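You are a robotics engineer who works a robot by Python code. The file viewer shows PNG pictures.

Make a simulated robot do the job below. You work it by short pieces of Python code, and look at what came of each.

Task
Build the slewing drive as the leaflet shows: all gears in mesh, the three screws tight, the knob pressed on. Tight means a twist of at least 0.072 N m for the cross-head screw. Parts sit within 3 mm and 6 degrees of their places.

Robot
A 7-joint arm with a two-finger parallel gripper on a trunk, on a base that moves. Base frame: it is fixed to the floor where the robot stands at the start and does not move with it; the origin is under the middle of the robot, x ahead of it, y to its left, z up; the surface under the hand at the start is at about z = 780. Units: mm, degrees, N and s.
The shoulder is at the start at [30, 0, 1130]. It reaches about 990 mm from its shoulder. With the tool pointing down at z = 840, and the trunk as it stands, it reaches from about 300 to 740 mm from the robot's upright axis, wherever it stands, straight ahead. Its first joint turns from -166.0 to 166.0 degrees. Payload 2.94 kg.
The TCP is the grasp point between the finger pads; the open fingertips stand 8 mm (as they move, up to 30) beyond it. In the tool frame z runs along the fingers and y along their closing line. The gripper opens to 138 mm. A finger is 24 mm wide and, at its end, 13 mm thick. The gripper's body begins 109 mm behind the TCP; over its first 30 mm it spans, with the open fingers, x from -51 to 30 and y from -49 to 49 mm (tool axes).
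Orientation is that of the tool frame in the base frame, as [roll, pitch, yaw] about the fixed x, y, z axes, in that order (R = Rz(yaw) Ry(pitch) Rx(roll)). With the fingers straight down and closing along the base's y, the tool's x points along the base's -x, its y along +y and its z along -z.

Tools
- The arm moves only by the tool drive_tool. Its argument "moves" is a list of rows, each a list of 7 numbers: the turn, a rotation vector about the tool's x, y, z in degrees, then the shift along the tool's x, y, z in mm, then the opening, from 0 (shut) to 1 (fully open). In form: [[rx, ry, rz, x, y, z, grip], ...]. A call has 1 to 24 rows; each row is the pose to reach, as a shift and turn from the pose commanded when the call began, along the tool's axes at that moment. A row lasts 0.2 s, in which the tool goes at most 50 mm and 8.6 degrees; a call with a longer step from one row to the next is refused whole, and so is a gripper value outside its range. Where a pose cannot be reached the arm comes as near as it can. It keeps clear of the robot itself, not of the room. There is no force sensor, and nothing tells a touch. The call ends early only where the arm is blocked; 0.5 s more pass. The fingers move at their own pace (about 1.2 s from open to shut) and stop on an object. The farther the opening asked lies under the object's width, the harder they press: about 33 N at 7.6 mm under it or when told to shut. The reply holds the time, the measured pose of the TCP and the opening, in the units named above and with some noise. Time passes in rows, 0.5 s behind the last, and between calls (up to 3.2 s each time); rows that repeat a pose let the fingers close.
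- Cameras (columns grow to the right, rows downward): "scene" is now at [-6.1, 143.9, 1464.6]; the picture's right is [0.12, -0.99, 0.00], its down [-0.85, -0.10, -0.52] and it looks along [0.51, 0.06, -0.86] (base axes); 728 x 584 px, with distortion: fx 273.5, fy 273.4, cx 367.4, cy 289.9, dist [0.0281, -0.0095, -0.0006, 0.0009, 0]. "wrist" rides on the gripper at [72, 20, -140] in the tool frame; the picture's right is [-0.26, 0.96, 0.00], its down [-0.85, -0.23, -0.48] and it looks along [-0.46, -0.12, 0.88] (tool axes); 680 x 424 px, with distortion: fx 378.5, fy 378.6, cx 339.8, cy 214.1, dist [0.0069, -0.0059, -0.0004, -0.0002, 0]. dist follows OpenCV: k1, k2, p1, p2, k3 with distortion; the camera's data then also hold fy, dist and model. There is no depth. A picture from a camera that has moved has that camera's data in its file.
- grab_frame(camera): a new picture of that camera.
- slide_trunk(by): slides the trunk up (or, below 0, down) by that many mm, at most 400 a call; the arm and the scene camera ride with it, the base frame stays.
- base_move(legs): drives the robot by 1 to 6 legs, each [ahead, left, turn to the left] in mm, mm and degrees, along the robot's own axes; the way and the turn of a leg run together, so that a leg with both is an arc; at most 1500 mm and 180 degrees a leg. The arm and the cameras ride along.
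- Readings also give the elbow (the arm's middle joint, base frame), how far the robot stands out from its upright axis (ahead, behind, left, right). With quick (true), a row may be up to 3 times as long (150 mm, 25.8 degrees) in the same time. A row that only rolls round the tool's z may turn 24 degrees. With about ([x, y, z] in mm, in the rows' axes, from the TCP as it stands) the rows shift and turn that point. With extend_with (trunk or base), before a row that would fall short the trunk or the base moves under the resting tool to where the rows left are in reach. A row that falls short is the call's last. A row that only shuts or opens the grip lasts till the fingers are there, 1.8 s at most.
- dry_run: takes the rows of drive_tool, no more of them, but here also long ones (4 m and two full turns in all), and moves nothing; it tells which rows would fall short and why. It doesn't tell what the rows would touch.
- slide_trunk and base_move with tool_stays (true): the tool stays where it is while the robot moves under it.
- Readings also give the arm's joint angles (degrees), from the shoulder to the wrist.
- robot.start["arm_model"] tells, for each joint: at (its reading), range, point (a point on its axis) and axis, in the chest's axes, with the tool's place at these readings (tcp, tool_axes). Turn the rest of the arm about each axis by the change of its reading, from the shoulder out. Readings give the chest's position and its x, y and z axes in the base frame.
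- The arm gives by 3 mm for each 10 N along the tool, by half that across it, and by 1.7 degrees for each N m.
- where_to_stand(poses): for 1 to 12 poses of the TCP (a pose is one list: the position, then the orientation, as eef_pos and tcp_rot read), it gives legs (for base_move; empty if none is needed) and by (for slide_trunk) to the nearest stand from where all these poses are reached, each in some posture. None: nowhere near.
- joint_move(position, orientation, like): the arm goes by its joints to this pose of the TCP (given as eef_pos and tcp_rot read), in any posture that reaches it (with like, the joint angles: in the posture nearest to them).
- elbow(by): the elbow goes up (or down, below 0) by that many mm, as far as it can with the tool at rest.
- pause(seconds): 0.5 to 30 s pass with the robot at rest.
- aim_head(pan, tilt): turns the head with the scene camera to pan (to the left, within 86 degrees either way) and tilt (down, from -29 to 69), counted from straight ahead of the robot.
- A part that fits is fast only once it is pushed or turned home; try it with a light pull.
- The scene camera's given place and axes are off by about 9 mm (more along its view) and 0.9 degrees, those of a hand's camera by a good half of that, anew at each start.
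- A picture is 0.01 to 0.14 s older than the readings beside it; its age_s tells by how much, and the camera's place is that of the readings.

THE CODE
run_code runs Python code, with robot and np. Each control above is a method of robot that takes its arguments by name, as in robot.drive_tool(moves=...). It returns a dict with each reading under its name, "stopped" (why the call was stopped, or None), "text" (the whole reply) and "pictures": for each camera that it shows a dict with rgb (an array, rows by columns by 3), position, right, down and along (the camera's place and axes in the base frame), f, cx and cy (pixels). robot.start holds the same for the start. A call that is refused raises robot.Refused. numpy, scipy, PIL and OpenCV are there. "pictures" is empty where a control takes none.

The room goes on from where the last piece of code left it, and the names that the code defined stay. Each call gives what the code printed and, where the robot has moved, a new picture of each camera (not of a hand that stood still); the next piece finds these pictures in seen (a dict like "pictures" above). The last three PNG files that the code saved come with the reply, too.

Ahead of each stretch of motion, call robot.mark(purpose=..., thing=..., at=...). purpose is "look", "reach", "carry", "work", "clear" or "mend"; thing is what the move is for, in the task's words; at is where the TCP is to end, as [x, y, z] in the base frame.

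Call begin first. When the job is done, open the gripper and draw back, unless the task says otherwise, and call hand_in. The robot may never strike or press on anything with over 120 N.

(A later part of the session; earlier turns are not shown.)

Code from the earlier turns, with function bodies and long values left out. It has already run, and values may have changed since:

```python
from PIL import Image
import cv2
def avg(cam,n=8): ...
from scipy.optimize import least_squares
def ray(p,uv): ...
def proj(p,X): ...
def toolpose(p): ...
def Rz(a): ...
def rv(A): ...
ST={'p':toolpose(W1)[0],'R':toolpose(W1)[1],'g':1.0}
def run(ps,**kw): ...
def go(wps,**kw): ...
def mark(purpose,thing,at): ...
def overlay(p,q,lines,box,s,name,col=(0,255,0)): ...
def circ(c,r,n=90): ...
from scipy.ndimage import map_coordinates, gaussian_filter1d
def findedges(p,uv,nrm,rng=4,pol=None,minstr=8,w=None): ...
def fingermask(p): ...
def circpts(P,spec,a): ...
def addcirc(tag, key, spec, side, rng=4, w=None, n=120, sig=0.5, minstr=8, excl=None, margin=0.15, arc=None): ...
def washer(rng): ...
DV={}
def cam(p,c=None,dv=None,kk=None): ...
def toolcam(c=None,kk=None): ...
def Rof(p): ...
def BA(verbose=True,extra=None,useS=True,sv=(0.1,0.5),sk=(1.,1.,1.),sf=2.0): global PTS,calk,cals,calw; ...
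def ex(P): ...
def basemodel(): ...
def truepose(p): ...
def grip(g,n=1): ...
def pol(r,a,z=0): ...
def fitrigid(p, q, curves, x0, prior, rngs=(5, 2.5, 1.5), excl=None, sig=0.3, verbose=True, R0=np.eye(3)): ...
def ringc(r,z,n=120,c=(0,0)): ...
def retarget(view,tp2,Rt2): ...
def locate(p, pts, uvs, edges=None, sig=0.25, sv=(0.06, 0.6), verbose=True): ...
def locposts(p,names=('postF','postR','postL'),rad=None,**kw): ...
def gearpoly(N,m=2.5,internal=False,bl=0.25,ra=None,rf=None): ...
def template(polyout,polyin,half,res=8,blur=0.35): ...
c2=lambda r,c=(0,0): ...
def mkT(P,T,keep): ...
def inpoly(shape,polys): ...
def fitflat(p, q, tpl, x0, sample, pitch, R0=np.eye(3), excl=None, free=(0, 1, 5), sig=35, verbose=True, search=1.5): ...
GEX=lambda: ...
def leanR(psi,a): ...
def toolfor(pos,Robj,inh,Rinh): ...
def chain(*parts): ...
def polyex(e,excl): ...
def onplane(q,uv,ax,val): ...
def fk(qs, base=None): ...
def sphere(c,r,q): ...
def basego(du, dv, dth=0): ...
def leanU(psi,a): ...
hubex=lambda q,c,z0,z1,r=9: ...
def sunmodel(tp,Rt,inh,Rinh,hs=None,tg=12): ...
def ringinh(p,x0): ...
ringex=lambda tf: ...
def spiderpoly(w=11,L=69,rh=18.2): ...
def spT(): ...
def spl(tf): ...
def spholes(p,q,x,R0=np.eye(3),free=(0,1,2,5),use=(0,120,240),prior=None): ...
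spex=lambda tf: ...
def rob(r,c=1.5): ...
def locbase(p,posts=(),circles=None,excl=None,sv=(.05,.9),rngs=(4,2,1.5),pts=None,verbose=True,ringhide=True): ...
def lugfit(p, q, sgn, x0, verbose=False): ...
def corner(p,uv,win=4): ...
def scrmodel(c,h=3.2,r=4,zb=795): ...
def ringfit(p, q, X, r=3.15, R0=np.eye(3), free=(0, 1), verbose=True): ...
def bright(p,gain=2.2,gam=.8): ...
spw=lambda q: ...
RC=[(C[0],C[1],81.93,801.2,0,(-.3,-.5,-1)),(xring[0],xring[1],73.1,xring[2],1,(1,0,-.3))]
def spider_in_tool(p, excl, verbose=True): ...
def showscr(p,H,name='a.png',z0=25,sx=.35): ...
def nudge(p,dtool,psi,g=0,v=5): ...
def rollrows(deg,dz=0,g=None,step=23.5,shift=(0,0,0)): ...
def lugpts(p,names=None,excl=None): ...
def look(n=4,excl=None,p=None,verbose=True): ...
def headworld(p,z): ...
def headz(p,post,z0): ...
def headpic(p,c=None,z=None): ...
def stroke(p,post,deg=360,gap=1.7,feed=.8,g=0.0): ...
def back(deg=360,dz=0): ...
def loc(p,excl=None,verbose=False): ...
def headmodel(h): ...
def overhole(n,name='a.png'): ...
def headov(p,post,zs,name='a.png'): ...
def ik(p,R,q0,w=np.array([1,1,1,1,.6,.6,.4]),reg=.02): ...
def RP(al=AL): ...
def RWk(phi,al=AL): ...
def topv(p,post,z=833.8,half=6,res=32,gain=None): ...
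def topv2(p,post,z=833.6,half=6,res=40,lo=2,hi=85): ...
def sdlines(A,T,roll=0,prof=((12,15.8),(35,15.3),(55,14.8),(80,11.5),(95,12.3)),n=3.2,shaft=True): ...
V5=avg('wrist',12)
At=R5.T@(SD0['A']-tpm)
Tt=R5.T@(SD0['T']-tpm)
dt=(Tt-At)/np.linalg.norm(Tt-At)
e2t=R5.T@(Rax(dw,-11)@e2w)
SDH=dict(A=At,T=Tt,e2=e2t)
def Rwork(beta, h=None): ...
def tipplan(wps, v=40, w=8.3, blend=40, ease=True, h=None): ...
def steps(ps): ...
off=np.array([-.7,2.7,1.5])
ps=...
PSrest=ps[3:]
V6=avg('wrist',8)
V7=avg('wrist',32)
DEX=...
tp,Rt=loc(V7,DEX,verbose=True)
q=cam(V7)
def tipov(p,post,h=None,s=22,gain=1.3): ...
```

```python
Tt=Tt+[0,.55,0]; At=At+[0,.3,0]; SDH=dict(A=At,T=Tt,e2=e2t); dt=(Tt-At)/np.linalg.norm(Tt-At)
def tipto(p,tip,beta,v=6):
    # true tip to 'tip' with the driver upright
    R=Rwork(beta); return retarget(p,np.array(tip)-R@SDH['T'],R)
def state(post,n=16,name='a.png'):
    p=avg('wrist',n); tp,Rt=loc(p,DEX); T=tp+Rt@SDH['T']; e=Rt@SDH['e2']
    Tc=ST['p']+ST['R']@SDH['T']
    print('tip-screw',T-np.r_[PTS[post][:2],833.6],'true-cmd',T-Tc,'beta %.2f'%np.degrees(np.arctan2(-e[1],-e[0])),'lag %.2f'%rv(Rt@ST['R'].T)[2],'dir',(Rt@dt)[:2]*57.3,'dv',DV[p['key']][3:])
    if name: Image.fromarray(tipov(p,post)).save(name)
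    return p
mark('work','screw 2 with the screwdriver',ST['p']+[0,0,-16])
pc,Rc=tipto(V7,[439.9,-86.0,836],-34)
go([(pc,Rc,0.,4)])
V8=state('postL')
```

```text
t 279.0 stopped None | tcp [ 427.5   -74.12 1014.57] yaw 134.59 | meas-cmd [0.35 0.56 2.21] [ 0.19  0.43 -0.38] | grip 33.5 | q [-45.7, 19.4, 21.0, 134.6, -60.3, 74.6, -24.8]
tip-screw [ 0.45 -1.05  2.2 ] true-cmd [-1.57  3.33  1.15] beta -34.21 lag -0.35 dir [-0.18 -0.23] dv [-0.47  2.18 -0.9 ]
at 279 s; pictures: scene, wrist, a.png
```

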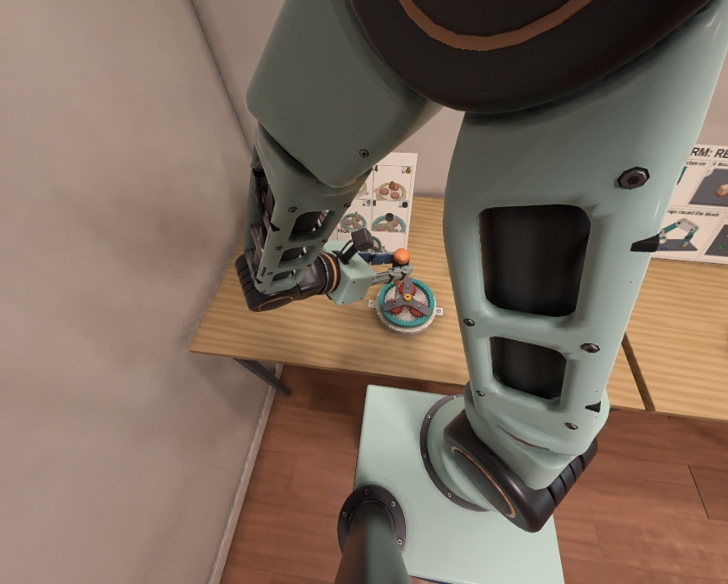

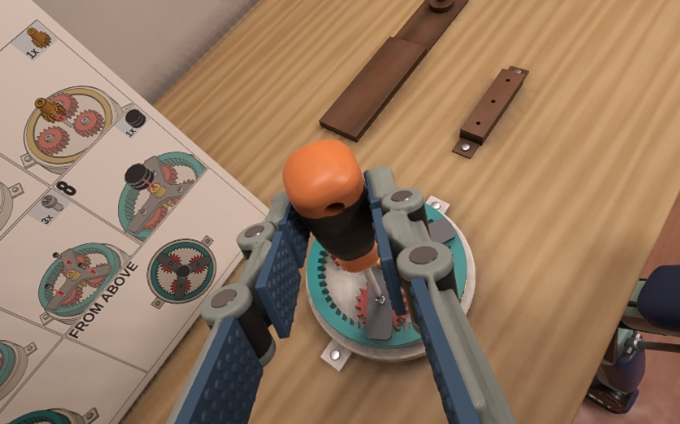

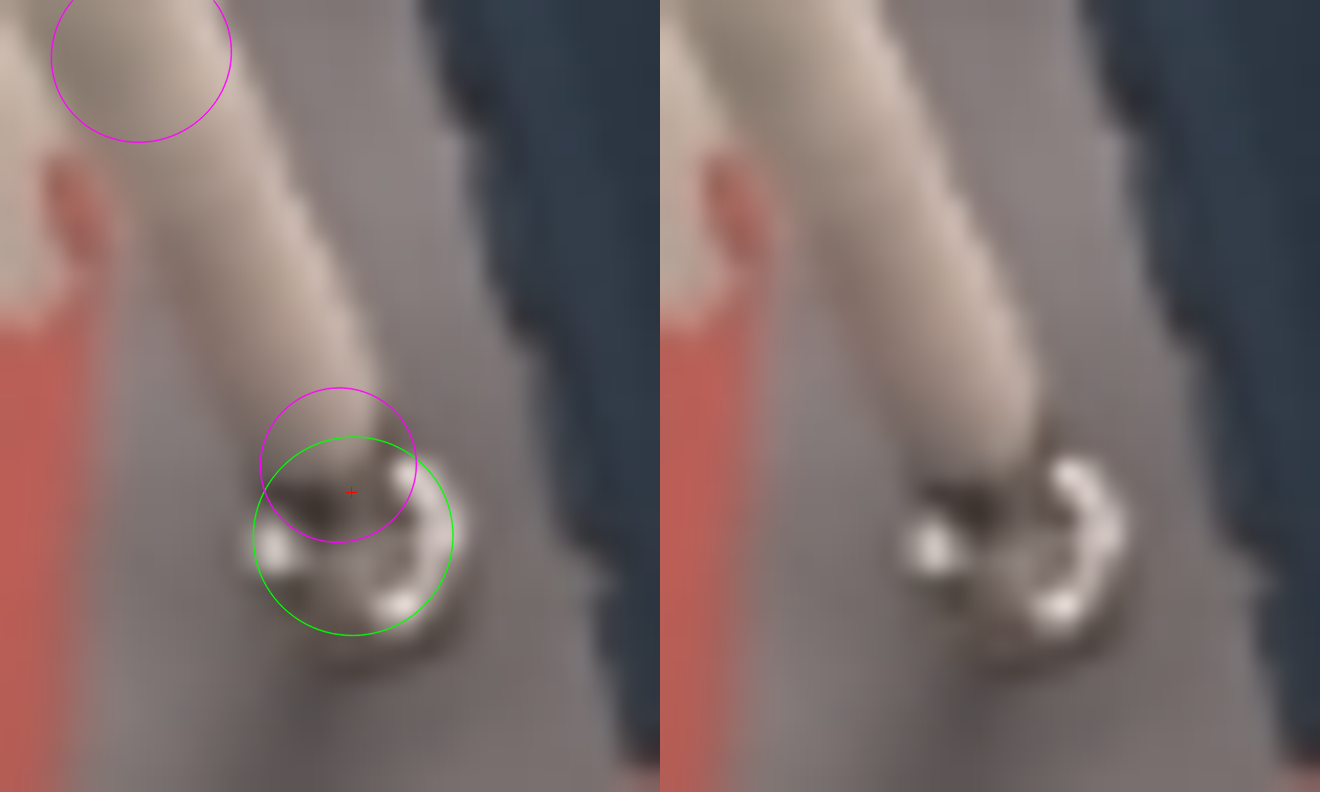

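```python
p0,R0=ST['p'].copy(),ST['R'].copy()
run([(p0+[-.5,1.0,z],R0,0.) for z in (-.8,-2.5,-4.3,-6.0)])
V9=state('postL')
```

```text
t 280.0 stopped None | tcp [ 426.12  -71.98 1011.89] yaw 134.68 | meas-cmd [-0.53  1.7   5.53] [ 0.15  0.18 -0.28] | grip 33.5 | q [-46.0, 20.3, 21.1, 134.6, -60.6, 74.8, -23.8]
tip-screw [-0.18 -0.42 -0.61] true-cmd [-1.7   2.96  4.34] beta -34.14 lag -0.28 dir [ 0.07 -0.27] dv [-0.51  0.78 -1.1 ]
at 280 s; pictures: scene, wrist, a.png
```

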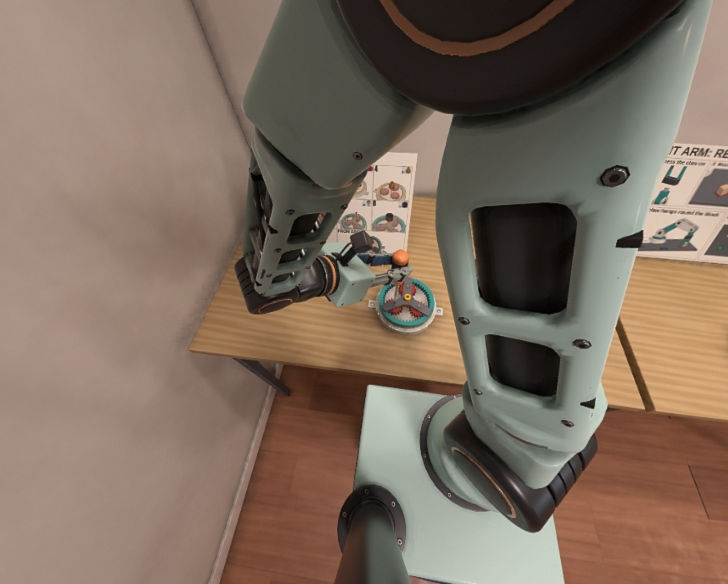

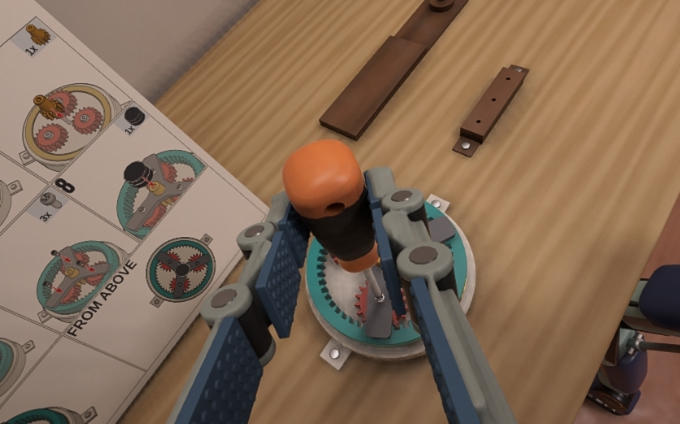

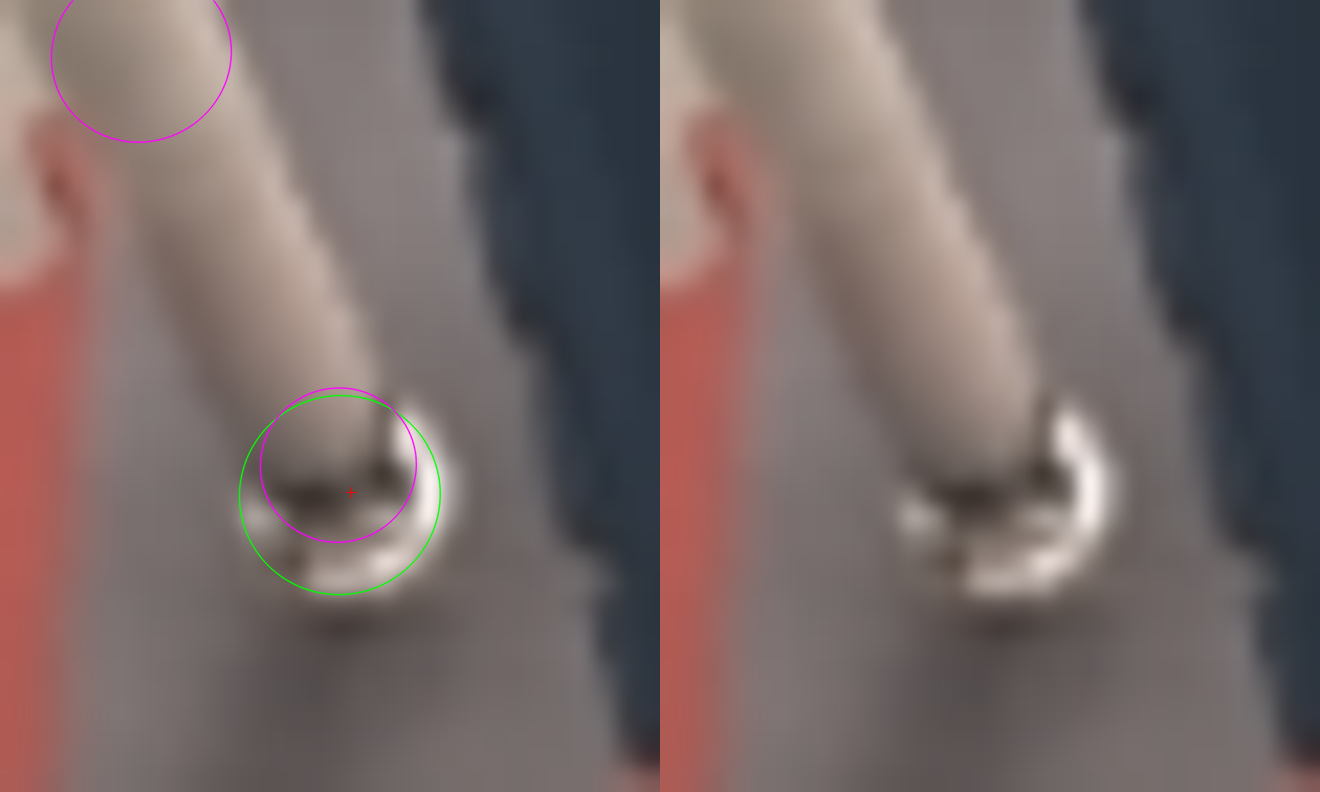

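```python
def swing(deg,dz=0,shift=(0,0),step=5):
    n=max(1,int(np.ceil(abs(deg)/step))); T=ST['p']+ST['R']@SDH['T']; R0=ST['R'].copy(); out=[]
    for k in range(1,n+1):
        R=Rz(-deg*k/n)@R0; out.append((T+np.r_[shift,-dz]*k/n-R@SDH['T'],R,0.))
    return out
run(swing(14,step=3.5))
V10=state('postL')
```

```text
t 281.3 stopped None | tcp [ 429.44  -69.55 1010.31] yaw 120.70 | meas-cmd [-1.44  1.    3.95] [ 0.07  0.35 -0.27] | grip 33.5 | q [-44.6, 25.9, 18.8, 124.4, -52.5, 81.1, -23.7]
tip-screw [-0.32 -0.35 -1.62] true-cmd [-1.84  3.02  3.32] beta -48.11 lag -0.25 dir [-0.2 -0.4] dv [ 0.75  1.77 -0.53]
at 281 s; pictures: scene, wrist, a.png
```

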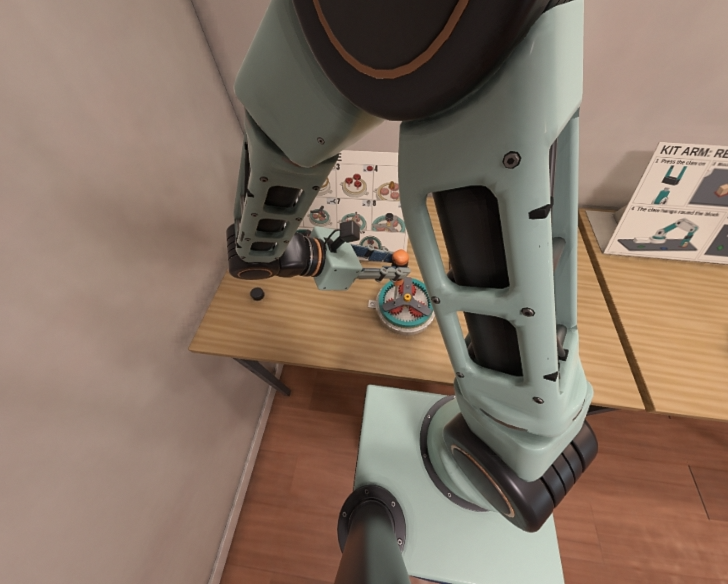

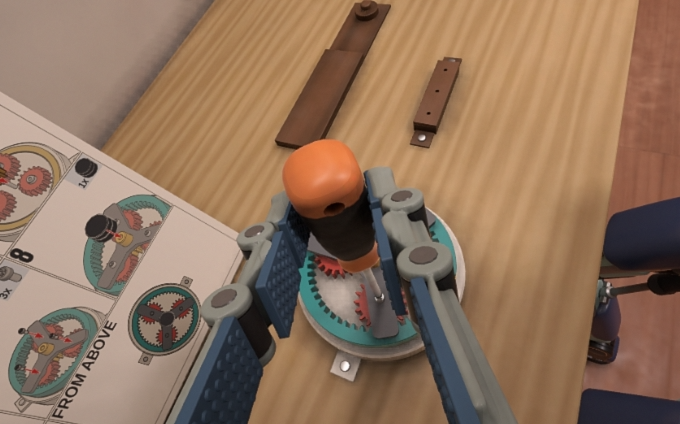

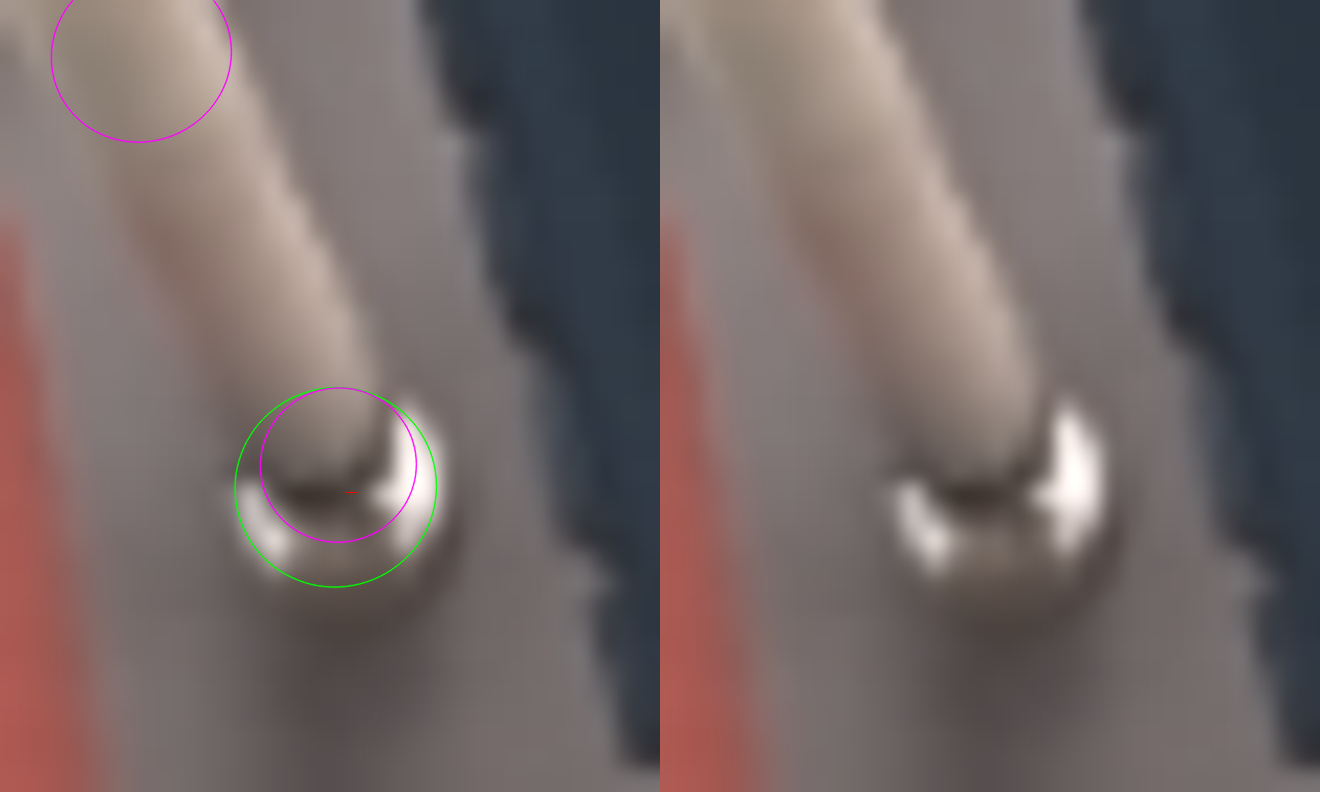

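```python
def handlepic(ps_,name='b.png'):
    T=[]
    for p in ps_:
        im=np.array(Image.fromarray(bright(p,1.5,.8)['rgb']).crop((278,132,372,228)).resize((470,480),Image.BICUBIC))
        for x in range(0,470,50): cv2.line(im,(x,0),(x,480),(0,255,0),1) if x in (50,250,300,400) else None
        for y in (50,400): cv2.line(im,(0,y),(470,y),(0,255,0),1)
        T.append(im)
    Image.fromarray(np.hstack(T)).save(name)
p0,R0=ST['p'].copy(),ST['R'].copy()
run(chain(([(p0+[0,0,-1.2],R0,0.)],))); run(swing(15,step=3.75)) if False else None
```

```text
t 281.7 stopped None | tcp [ 430.51  -67.26 1011.4 ] yaw 120.92 | meas-cmd [-0.37  3.29  6.23] [-0.05  0.28 -0.04] | grip 33.5 | q [-44.7, 25.9, 18.8, 124.4, -52.6, 81.1, -23.6]
at 282 s; pictures: scene, wrist
```

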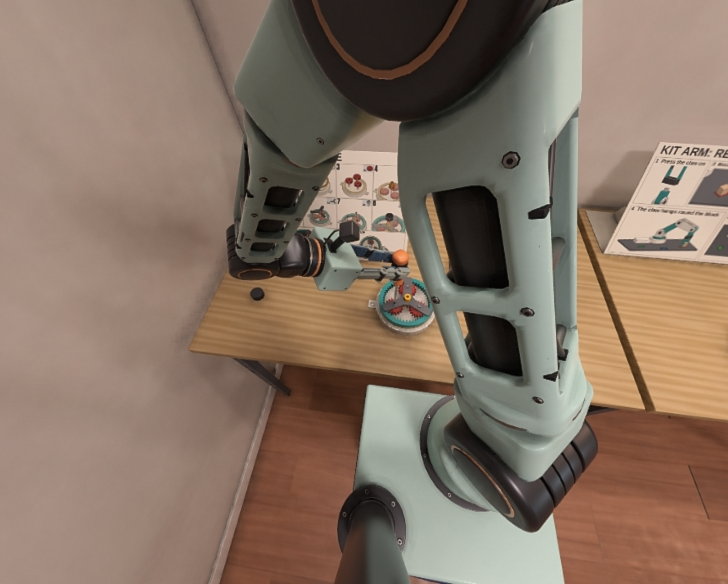

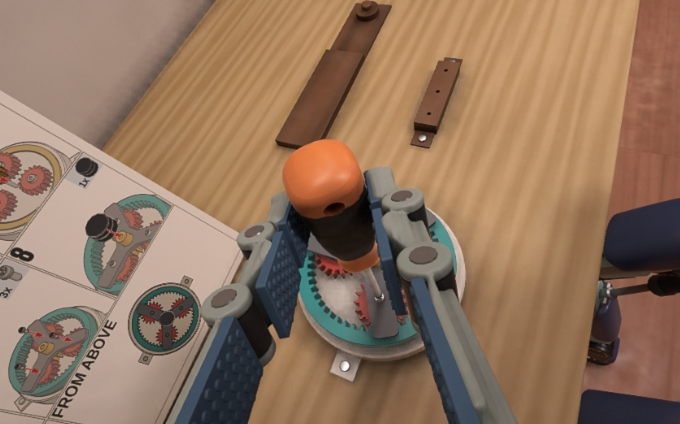

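```python
run(swing(15,step=3.75))
V11=state('postL'); handlepic([V9,V10,V11])
```

```text
t 282.8 stopped None | tcp [ 435.91  -66.04 1010.8 ] yaw 106.01 | meas-cmd [-0.19  2.4   5.64] [-0.3   0.57  0.05] | grip 33.5 | q [-42.7, 31.5, 16.1, 113.7, -44.8, 87.8, -23.0]
tip-screw [-0.5  -0.2  -0.47] true-cmd [-2.02  3.18  5.67] beta -62.81 lag 0.04 dir [-0.55 -0.79] dv [-0.09  1.62 -0.02]
at 283 s; pictures: scene, wrist, a.png, b.png
```

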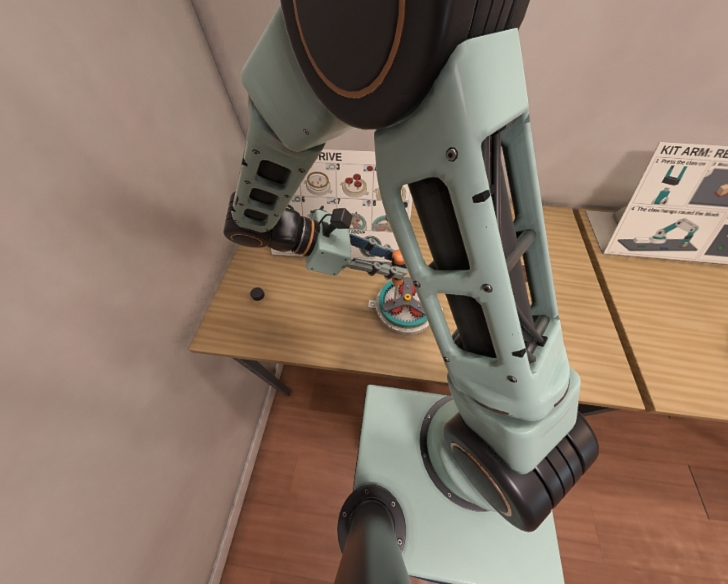

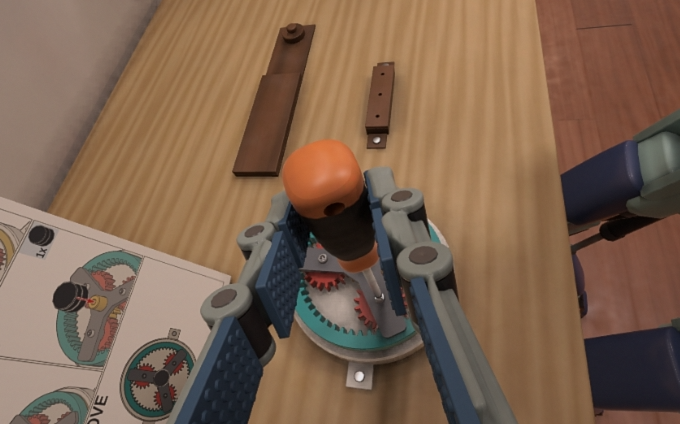

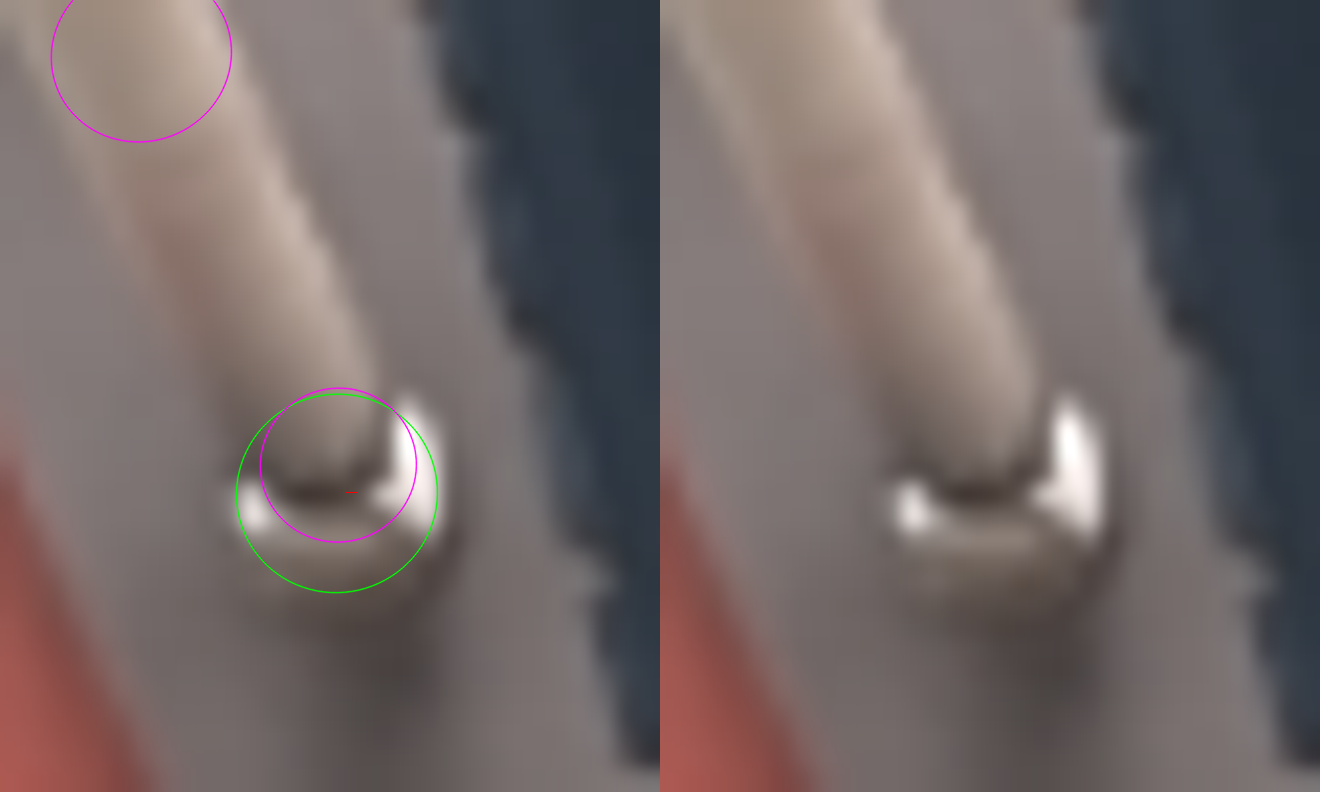

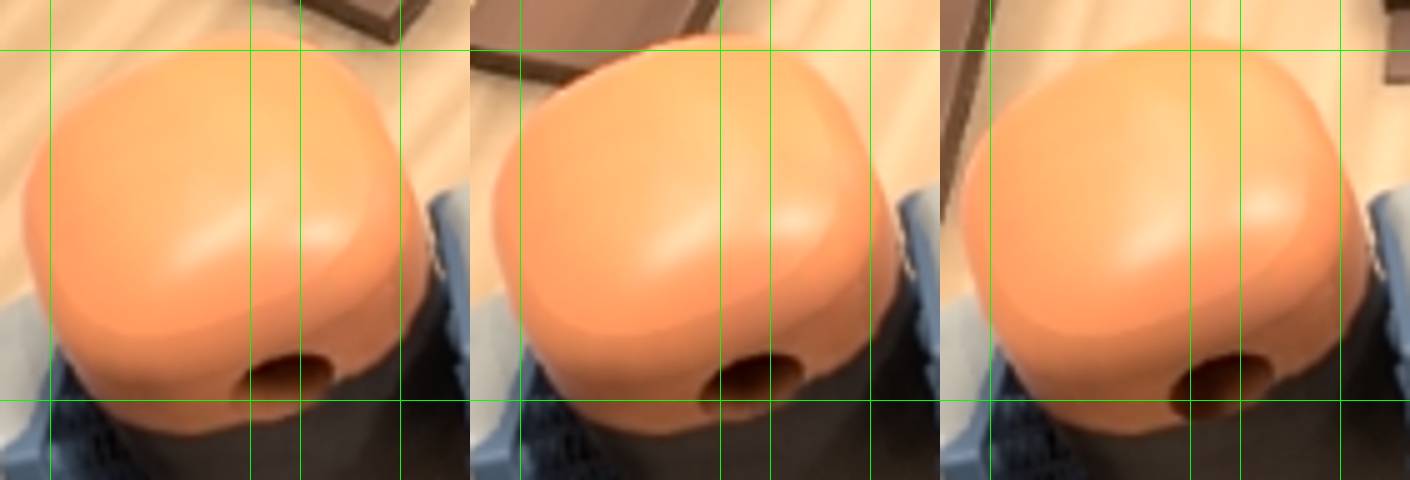

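```python
from scipy.ndimage import gaussian_filter
LFp=np.array([PTS[k] for k in ('lfTR','lfTL','lfBL','lfBR')]); LFc=LFp.mean(0); LFn=np.linalg.svd(LFp-LFc)[2][2]
def hp(p):
    if 'hp' not in p:
        g=np.log(p['f32'].mean(2)+8); p['hp']=gaussian_filter(g,.8)-gaussian_filter(g,3.5)
    return p['hp']
HANDM=np.zeros((424,680),np.uint8); cv2.fillPoly(HANDM,[np.array([(275,125),(375,125),(436,180),(466,250),(535,424),(152,424),(195,295),(228,220)])],1); HANDM=cv2.dilate(HANDM,np.ones((13,13),np.uint8))
HANDM[:8]=1;HANDM[-8:]=1;HANDM[:,:8]=1;HANDM[:,-8:]=1
def scenepts(p,step=2):
    q=cam(p); uu,vv=np.meshgrid(np.arange(0,680,step),np.arange(0,424,step)); m=HANDM[vv,uu]==0; uv=np.c_[uu[m],vv[m]].astype(float)
    d=ray(q,uv); o=q['position']; Xt=o+d*((778-o[2])/d[:,2])[:,None]; Xl=o+d*(((LFc-o)@LFn)/(d@LFn))[:,None]
    isl=(Xl[:,2]>795)&(Xl[:,2]<1030)&(Xl[:,1]>-98)&(Xl[:,1]<300)&((Xl-o)@q['along']>0)
    nearl=(Xl[:,2]>768)&(Xl[:,1]>-122)&((Xl-o)@q['along']>0)
    ist=~nearl&(Xt[:,0]>285)&(Xt[:,0]<900)&(np.hypot(Xt[:,0]-458.7,Xt[:,1]+118.5)>125)&(Xt[:,1]>-600)
    ist&=~((abs(Xt[:,0]-469)<35)&(Xt[:,1]<-270)&(Xt[:,1]>-470))&~((abs(Xt[:,0]-620)<55)&(Xt[:,1]<-225)&(Xt[:,1]>-580))
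    X=np.vstack([Xl[isl],Xt[ist]]); U=np.vstack([uv[isl],uv[ist]]); return X,hp(p)[U[:,1].astype(int),U[:,0].astype(int)],isl.sum()
def fine(p,ref,verbose=False):
    # refines p's pose against ref by dense alignment + rim and lug points
    X,I,nl=scenepts(ref); H_=hp(p); d0=DV[p['key']].copy()
    uv=proj(cam(p),X); ok=(uv[:,0]>8)&(uv[:,0]<671)&(uv[:,1]>8)&(uv[:,1]<415); ok[ok]=HANDM[uv[ok,1].round().astype(int),uv[ok,0].round().astype(int)]==0
    isl=(np.arange(len(X))<nl)[ok]; X,I=X[ok],I[ok]; Hs=spline_filter(H_,3)
    A=np.vstack([circ((458.66,-118.45,801.2),81.9)[::6],PTS['lugL'],PTS['lugR']]); U0=proj(cam(p),A)
    w=np.where(isl,1/.03,1/.012)*.25
    def f(d):
        q=cam(p,dv=d); uv=proj(q,X); r=(map_coordinates(Hs,[uv[:,1],uv[:,0]],order=3,prefilter=False)-I)*w
        return np.r_[rob(r),((proj(q,A)-U0)/.25).ravel(),d/np.repeat((.15,1.),3)]
    s=least_squares(f,d0,diff_step=None,x_scale=np.repeat((.1,.5),3)); 
    if verbose: print('n',len(X),isl.sum(),'cost',(f(d0)**2).sum(),(s.fun**2).sum(),'sd',np.sqrt(np.diag(np.linalg.inv(s.jac.T@s.jac))))
    return s.x
from scipy.ndimage import spline_filter
def tipof(p,dv):
    old=DV[p['key']]; DV[p['key']]=dv; tp,Rt=truepose(p); DV[p['key']]=old; e=Rt@SDH['e2']
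    return np.r_[tp+Rt@SDH['T'],np.degrees(np.arctan2(-e[1],-e[0]))]
for nm in ('V7','V8','V9','V10','V11'):
    p=globals()[nm]; d=fine(p,V10,True); print(nm,tipof(p,DV[p['key']])-[440,-85.95,833.6,0],tipof(p,d)-[440,-85.95,833.6,0],d)
```

```text
n 25905 10857 cost 1611.8727157847572 434.53460082722864 sd [0.02 0.02 0.01 0.08 0.08 0.09]
V7 [ -1.81   1.24  12.27 -34.14] [ -1.71   1.26  12.24 -34.22] [-0.01  0.17 -0.06  0.51 -0.12 -0.3 ]
n 26003 11011 cost 806.3398109796873 357.307550638597 sd [0.01 0.02 0.01 0.07 0.08 0.08]
V8 [  0.45  -1.05   2.2  -34.21] [  0.39  -1.09   2.09 -34.24] [ 0.09  0.06  0.   -0.38  1.96 -0.99]
n 25990 11039 cost 544.6638408064748 325.3492982504527 sd [0.01 0.02 0.01 0.07 0.08 0.08]
V9 [ -0.18  -0.42  -0.61 -34.14] [ -0.16  -0.37  -0.63 -34.19] [-0.02  0.05 -0.05 -0.37  0.96 -1.12]
n 28445 11045 cost 4.016685415045269 4.002685965581448 sd [0.01 0.02 0.01 0.07 0.07 0.07]
V10 [ -0.32  -0.35  -1.62 -48.11] [ -0.32  -0.36  -1.62 -48.1 ] [ 0.03 -0.01  0.02  0.75  1.76 -0.53]
n 22533 5866 cost 1581.7151508522952 201.10253858883192 sd [0.02 0.02 0.01 0.09 0.09 0.07]
V11 [ -0.5   -0.2   -0.47 -62.81] [ -0.38  -0.37  -1.41 -62.89] [ 0.03  0.05 -0.09  0.22  1.43 -0.95]
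at 283 s; pictures: none, as the robot has not moved
```

```python
for nm in ('V7','V8','V9','V11'):
    p=globals()[nm]; DV[p['key']]=fine(p,V10)
def holeshift(p,ref):
    # shift of the handle's hang hole and of its whole end in the picture
    def cen(p):
        g=p['f32'][196:222,320:350,0]; w=np.clip((np.percentile(g,85)*.55-g),0,None)*(p['f32'][196:222,320:350,0]>1.45*p['f32'][196:222,320:350,1])
        yy,xx=np.mgrid[196:222,320:350]; return np.array([(w*xx).sum(),(w*yy).sum()])/w.sum()
    def cap(p):
        f=p['f32'][130:226,275:372]; m=np.clip((np.log(f[...,0]+5)-np.log(f[...,1]+5)-.5)*8,0,1); yy,xx=np.mgrid[130:226,275:372]
        return np.array([(m*xx).sum()/m.sum(),(m*yy).sum()/m.sum(),np.sqrt(m.sum())])
    return cen(p)-cen(ref),cap(p)-cap(ref)
def fstate(post,ref,n=10,name=None):
    p=avg('wrist',n); loc(p,DEX)
    if ref is not None: DV[p['key']]=fine(p,ref)
    tp,Rt=truepose(p); T=tp+Rt@SDH['T']; e=Rt@SDH['e2']; Tc=ST['p']+ST['R']@SDH['T']
    p['tip']=T-np.r_[PTS[post][:2],833.6]; p['pre']=T-Tc; p['beta']=np.degrees(np.arctan2(-e[1],-e[0])); p['lag']=rv(Rt@ST['R'].T)[2]
    print('   tip-screw',p['tip'],'true-cmd',p['pre'],'beta %.2f lag %.2f'%(p['beta'],p['lag']),'hole,cap',*holeshift(p,V10))
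    if name: Image.fromarray(tipov(p,post)).save(name)
    return p
print(holeshift(V9,V10),holeshift(V11,V10))
run(swing(10,step=3.4))
V12=fstate('postL',V11,name='a.png'); handlepic([V10,V11,V12])
```

```text
(array([ 0.92, -0.23]), array([ 0.41, -0.14,  0.39])) (array([0.27, 0.78]), array([ 0.19,  1.33, -0.52]))
t 283.9 stopped None | tcp [ 438.99  -64.98 1010.12] yaw 96.04 | meas-cmd [-0.82  2.83  4.96] [0.03 0.34 0.08] | grip 33.5 | q [-41.0, 34.6, 14.3, 107.4, -39.9, 91.6, -21.6]
   tip-screw [-0.4  -0.27 -1.53] true-cmd [-1.92  3.11  4.62] beta -72.75 lag 0.10 hole,cap [0.14 0.32] [ 0.71  1.31 -0.81]
at 284 s; pictures: scene, wrist, a.png, b.png
```

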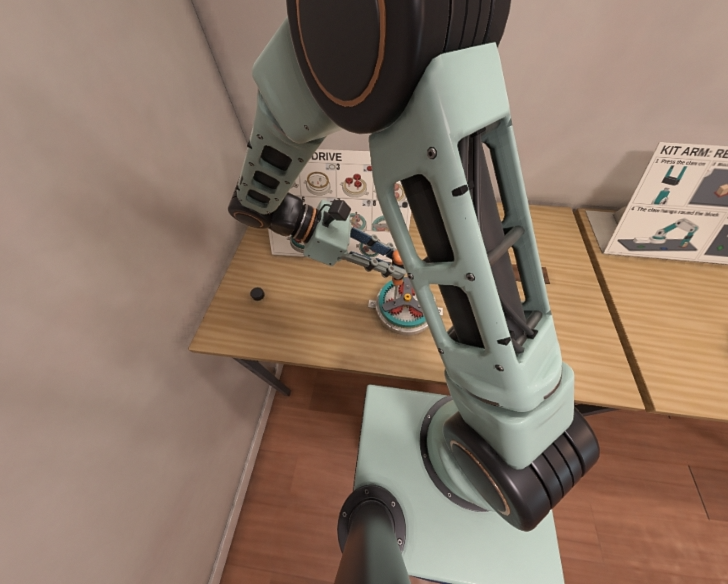

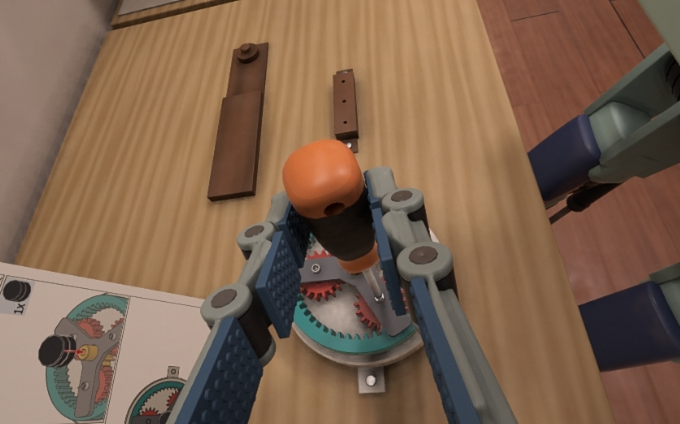

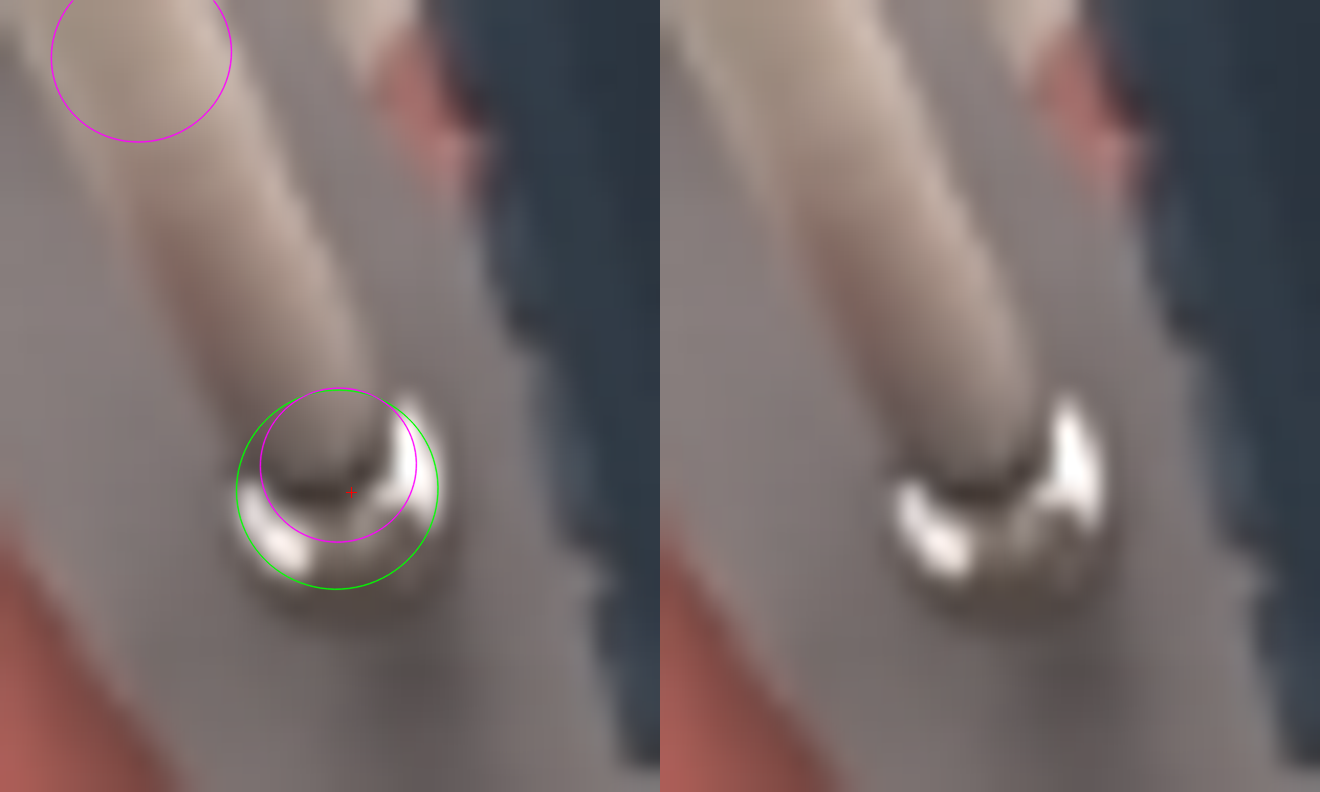

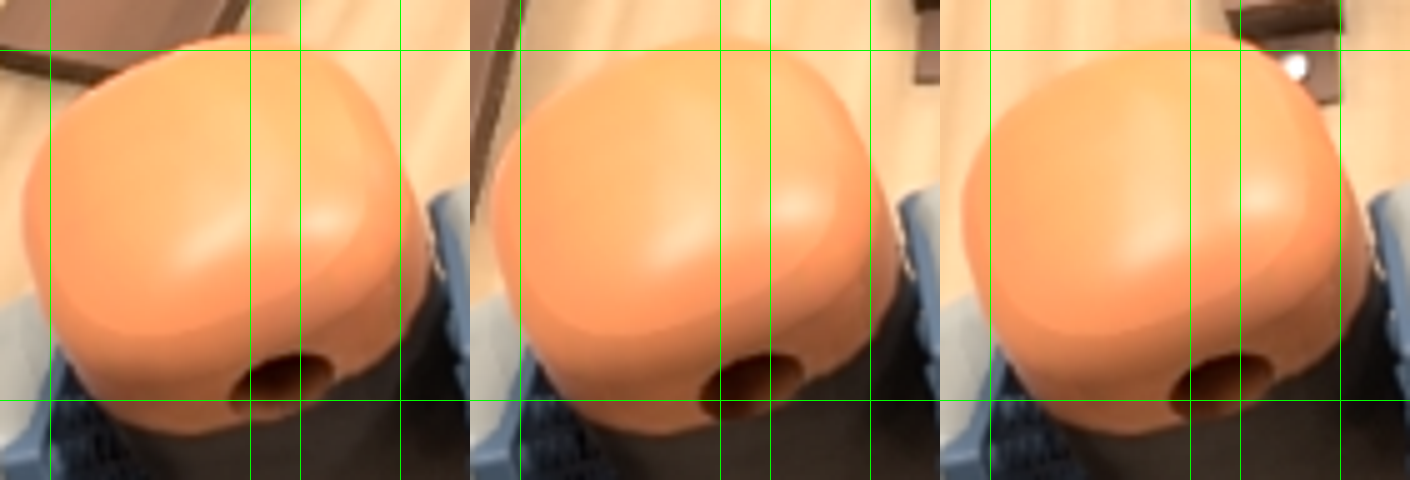

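```python
run(swing(12,step=4))
V13=fstate('postL',V12,name='a.png'); handlepic([V10,V12,V13])
```

```text
t 284.9 stopped None | tcp [ 444.32  -65.02 1010.3 ] yaw 84.01 | meas-cmd [0.   2.91 5.13] [-0.27  0.6   0.06] | grip 33.5 | q [-38.6, 38.5, 11.9, 99.6, -33.8, 96.6, -20.0]
   tip-screw [-0.35 -0.21 -1.56] true-cmd [-1.87  3.17  4.58] beta -84.84 lag 0.01 hole,cap [-0.15 -0.04] [ 0.88  1.87 -1.39]
at 285 s; pictures: scene, wrist, a.png, b.png
```

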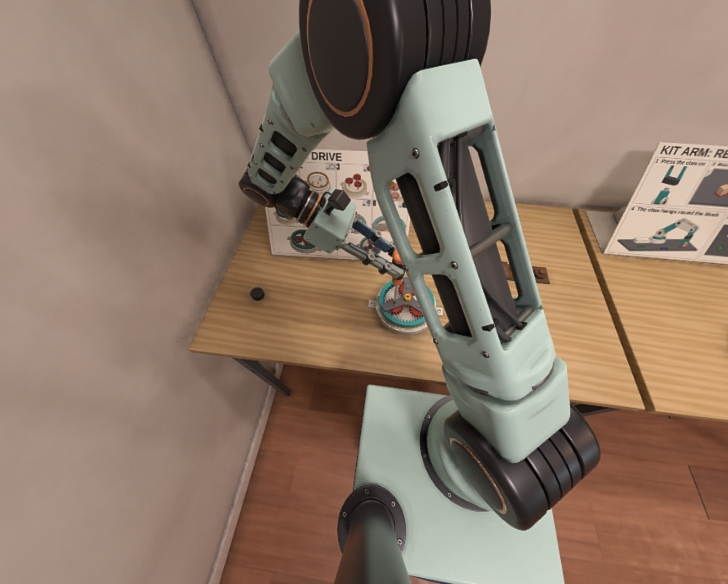

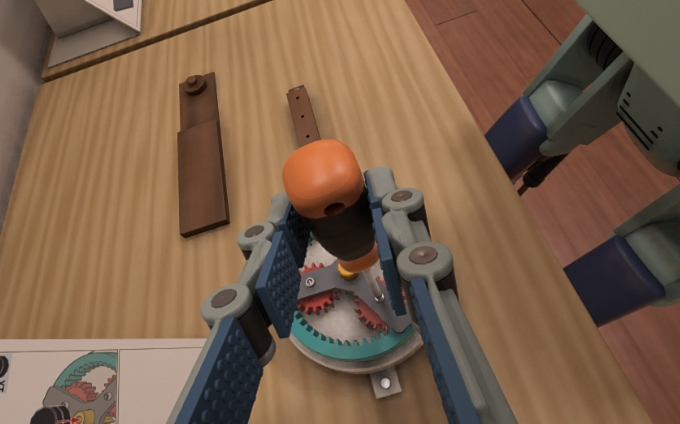

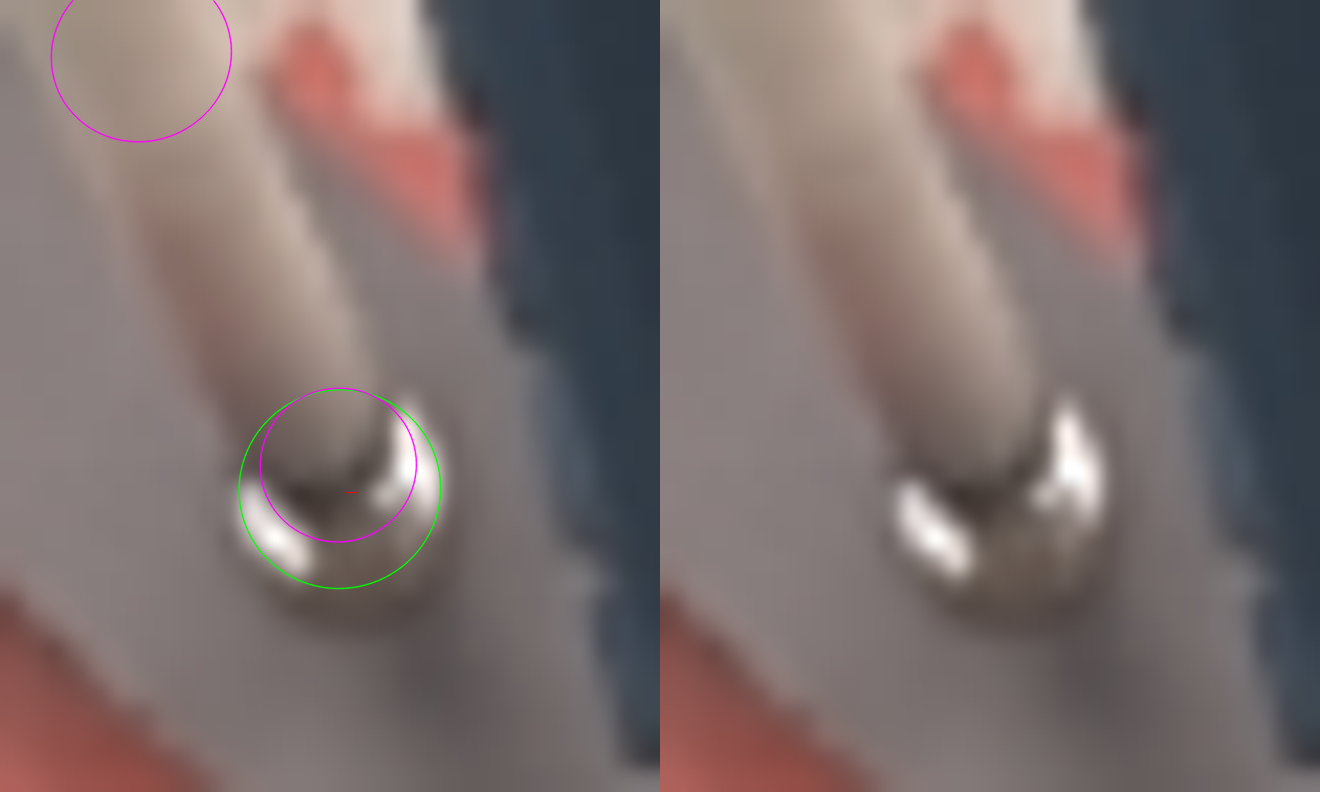

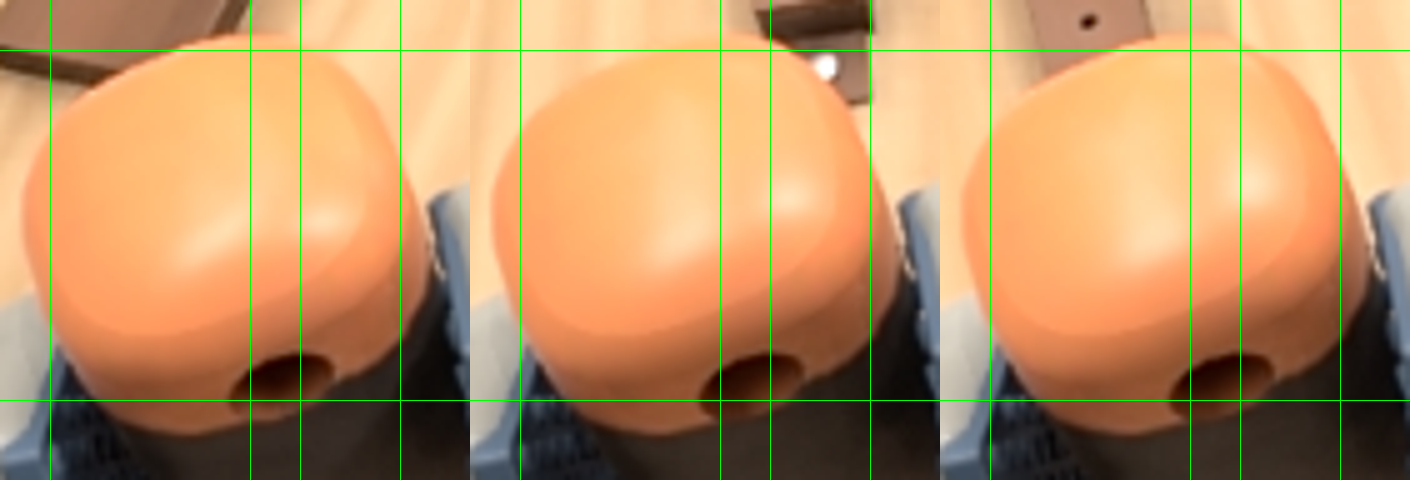

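```python
run(swing(20,step=5))
V14=fstate('postL',V13,name='a.png'); handlepic([V10,V13,V14])
```

```text
t 286.0 stopped None | tcp [ 451.95  -66.97 1010.05] yaw 63.92 | meas-cmd [0.47 3.21 4.89] [ 0.01  0.74 -0.03] | grip 33.5 | q [-33.6, 43.6, 8.3, 89.1, -23.6, 103.3, -15.8]
   tip-screw [-0.39 -0.05 -1.44] true-cmd [-1.91  3.33  4.7 ] beta -104.83 lag 0.02 hole,cap [-0.17  0.18] [ 2.14  1.63 -0.97]
at 286 s; pictures: scene, wrist, a.png, b.png
```

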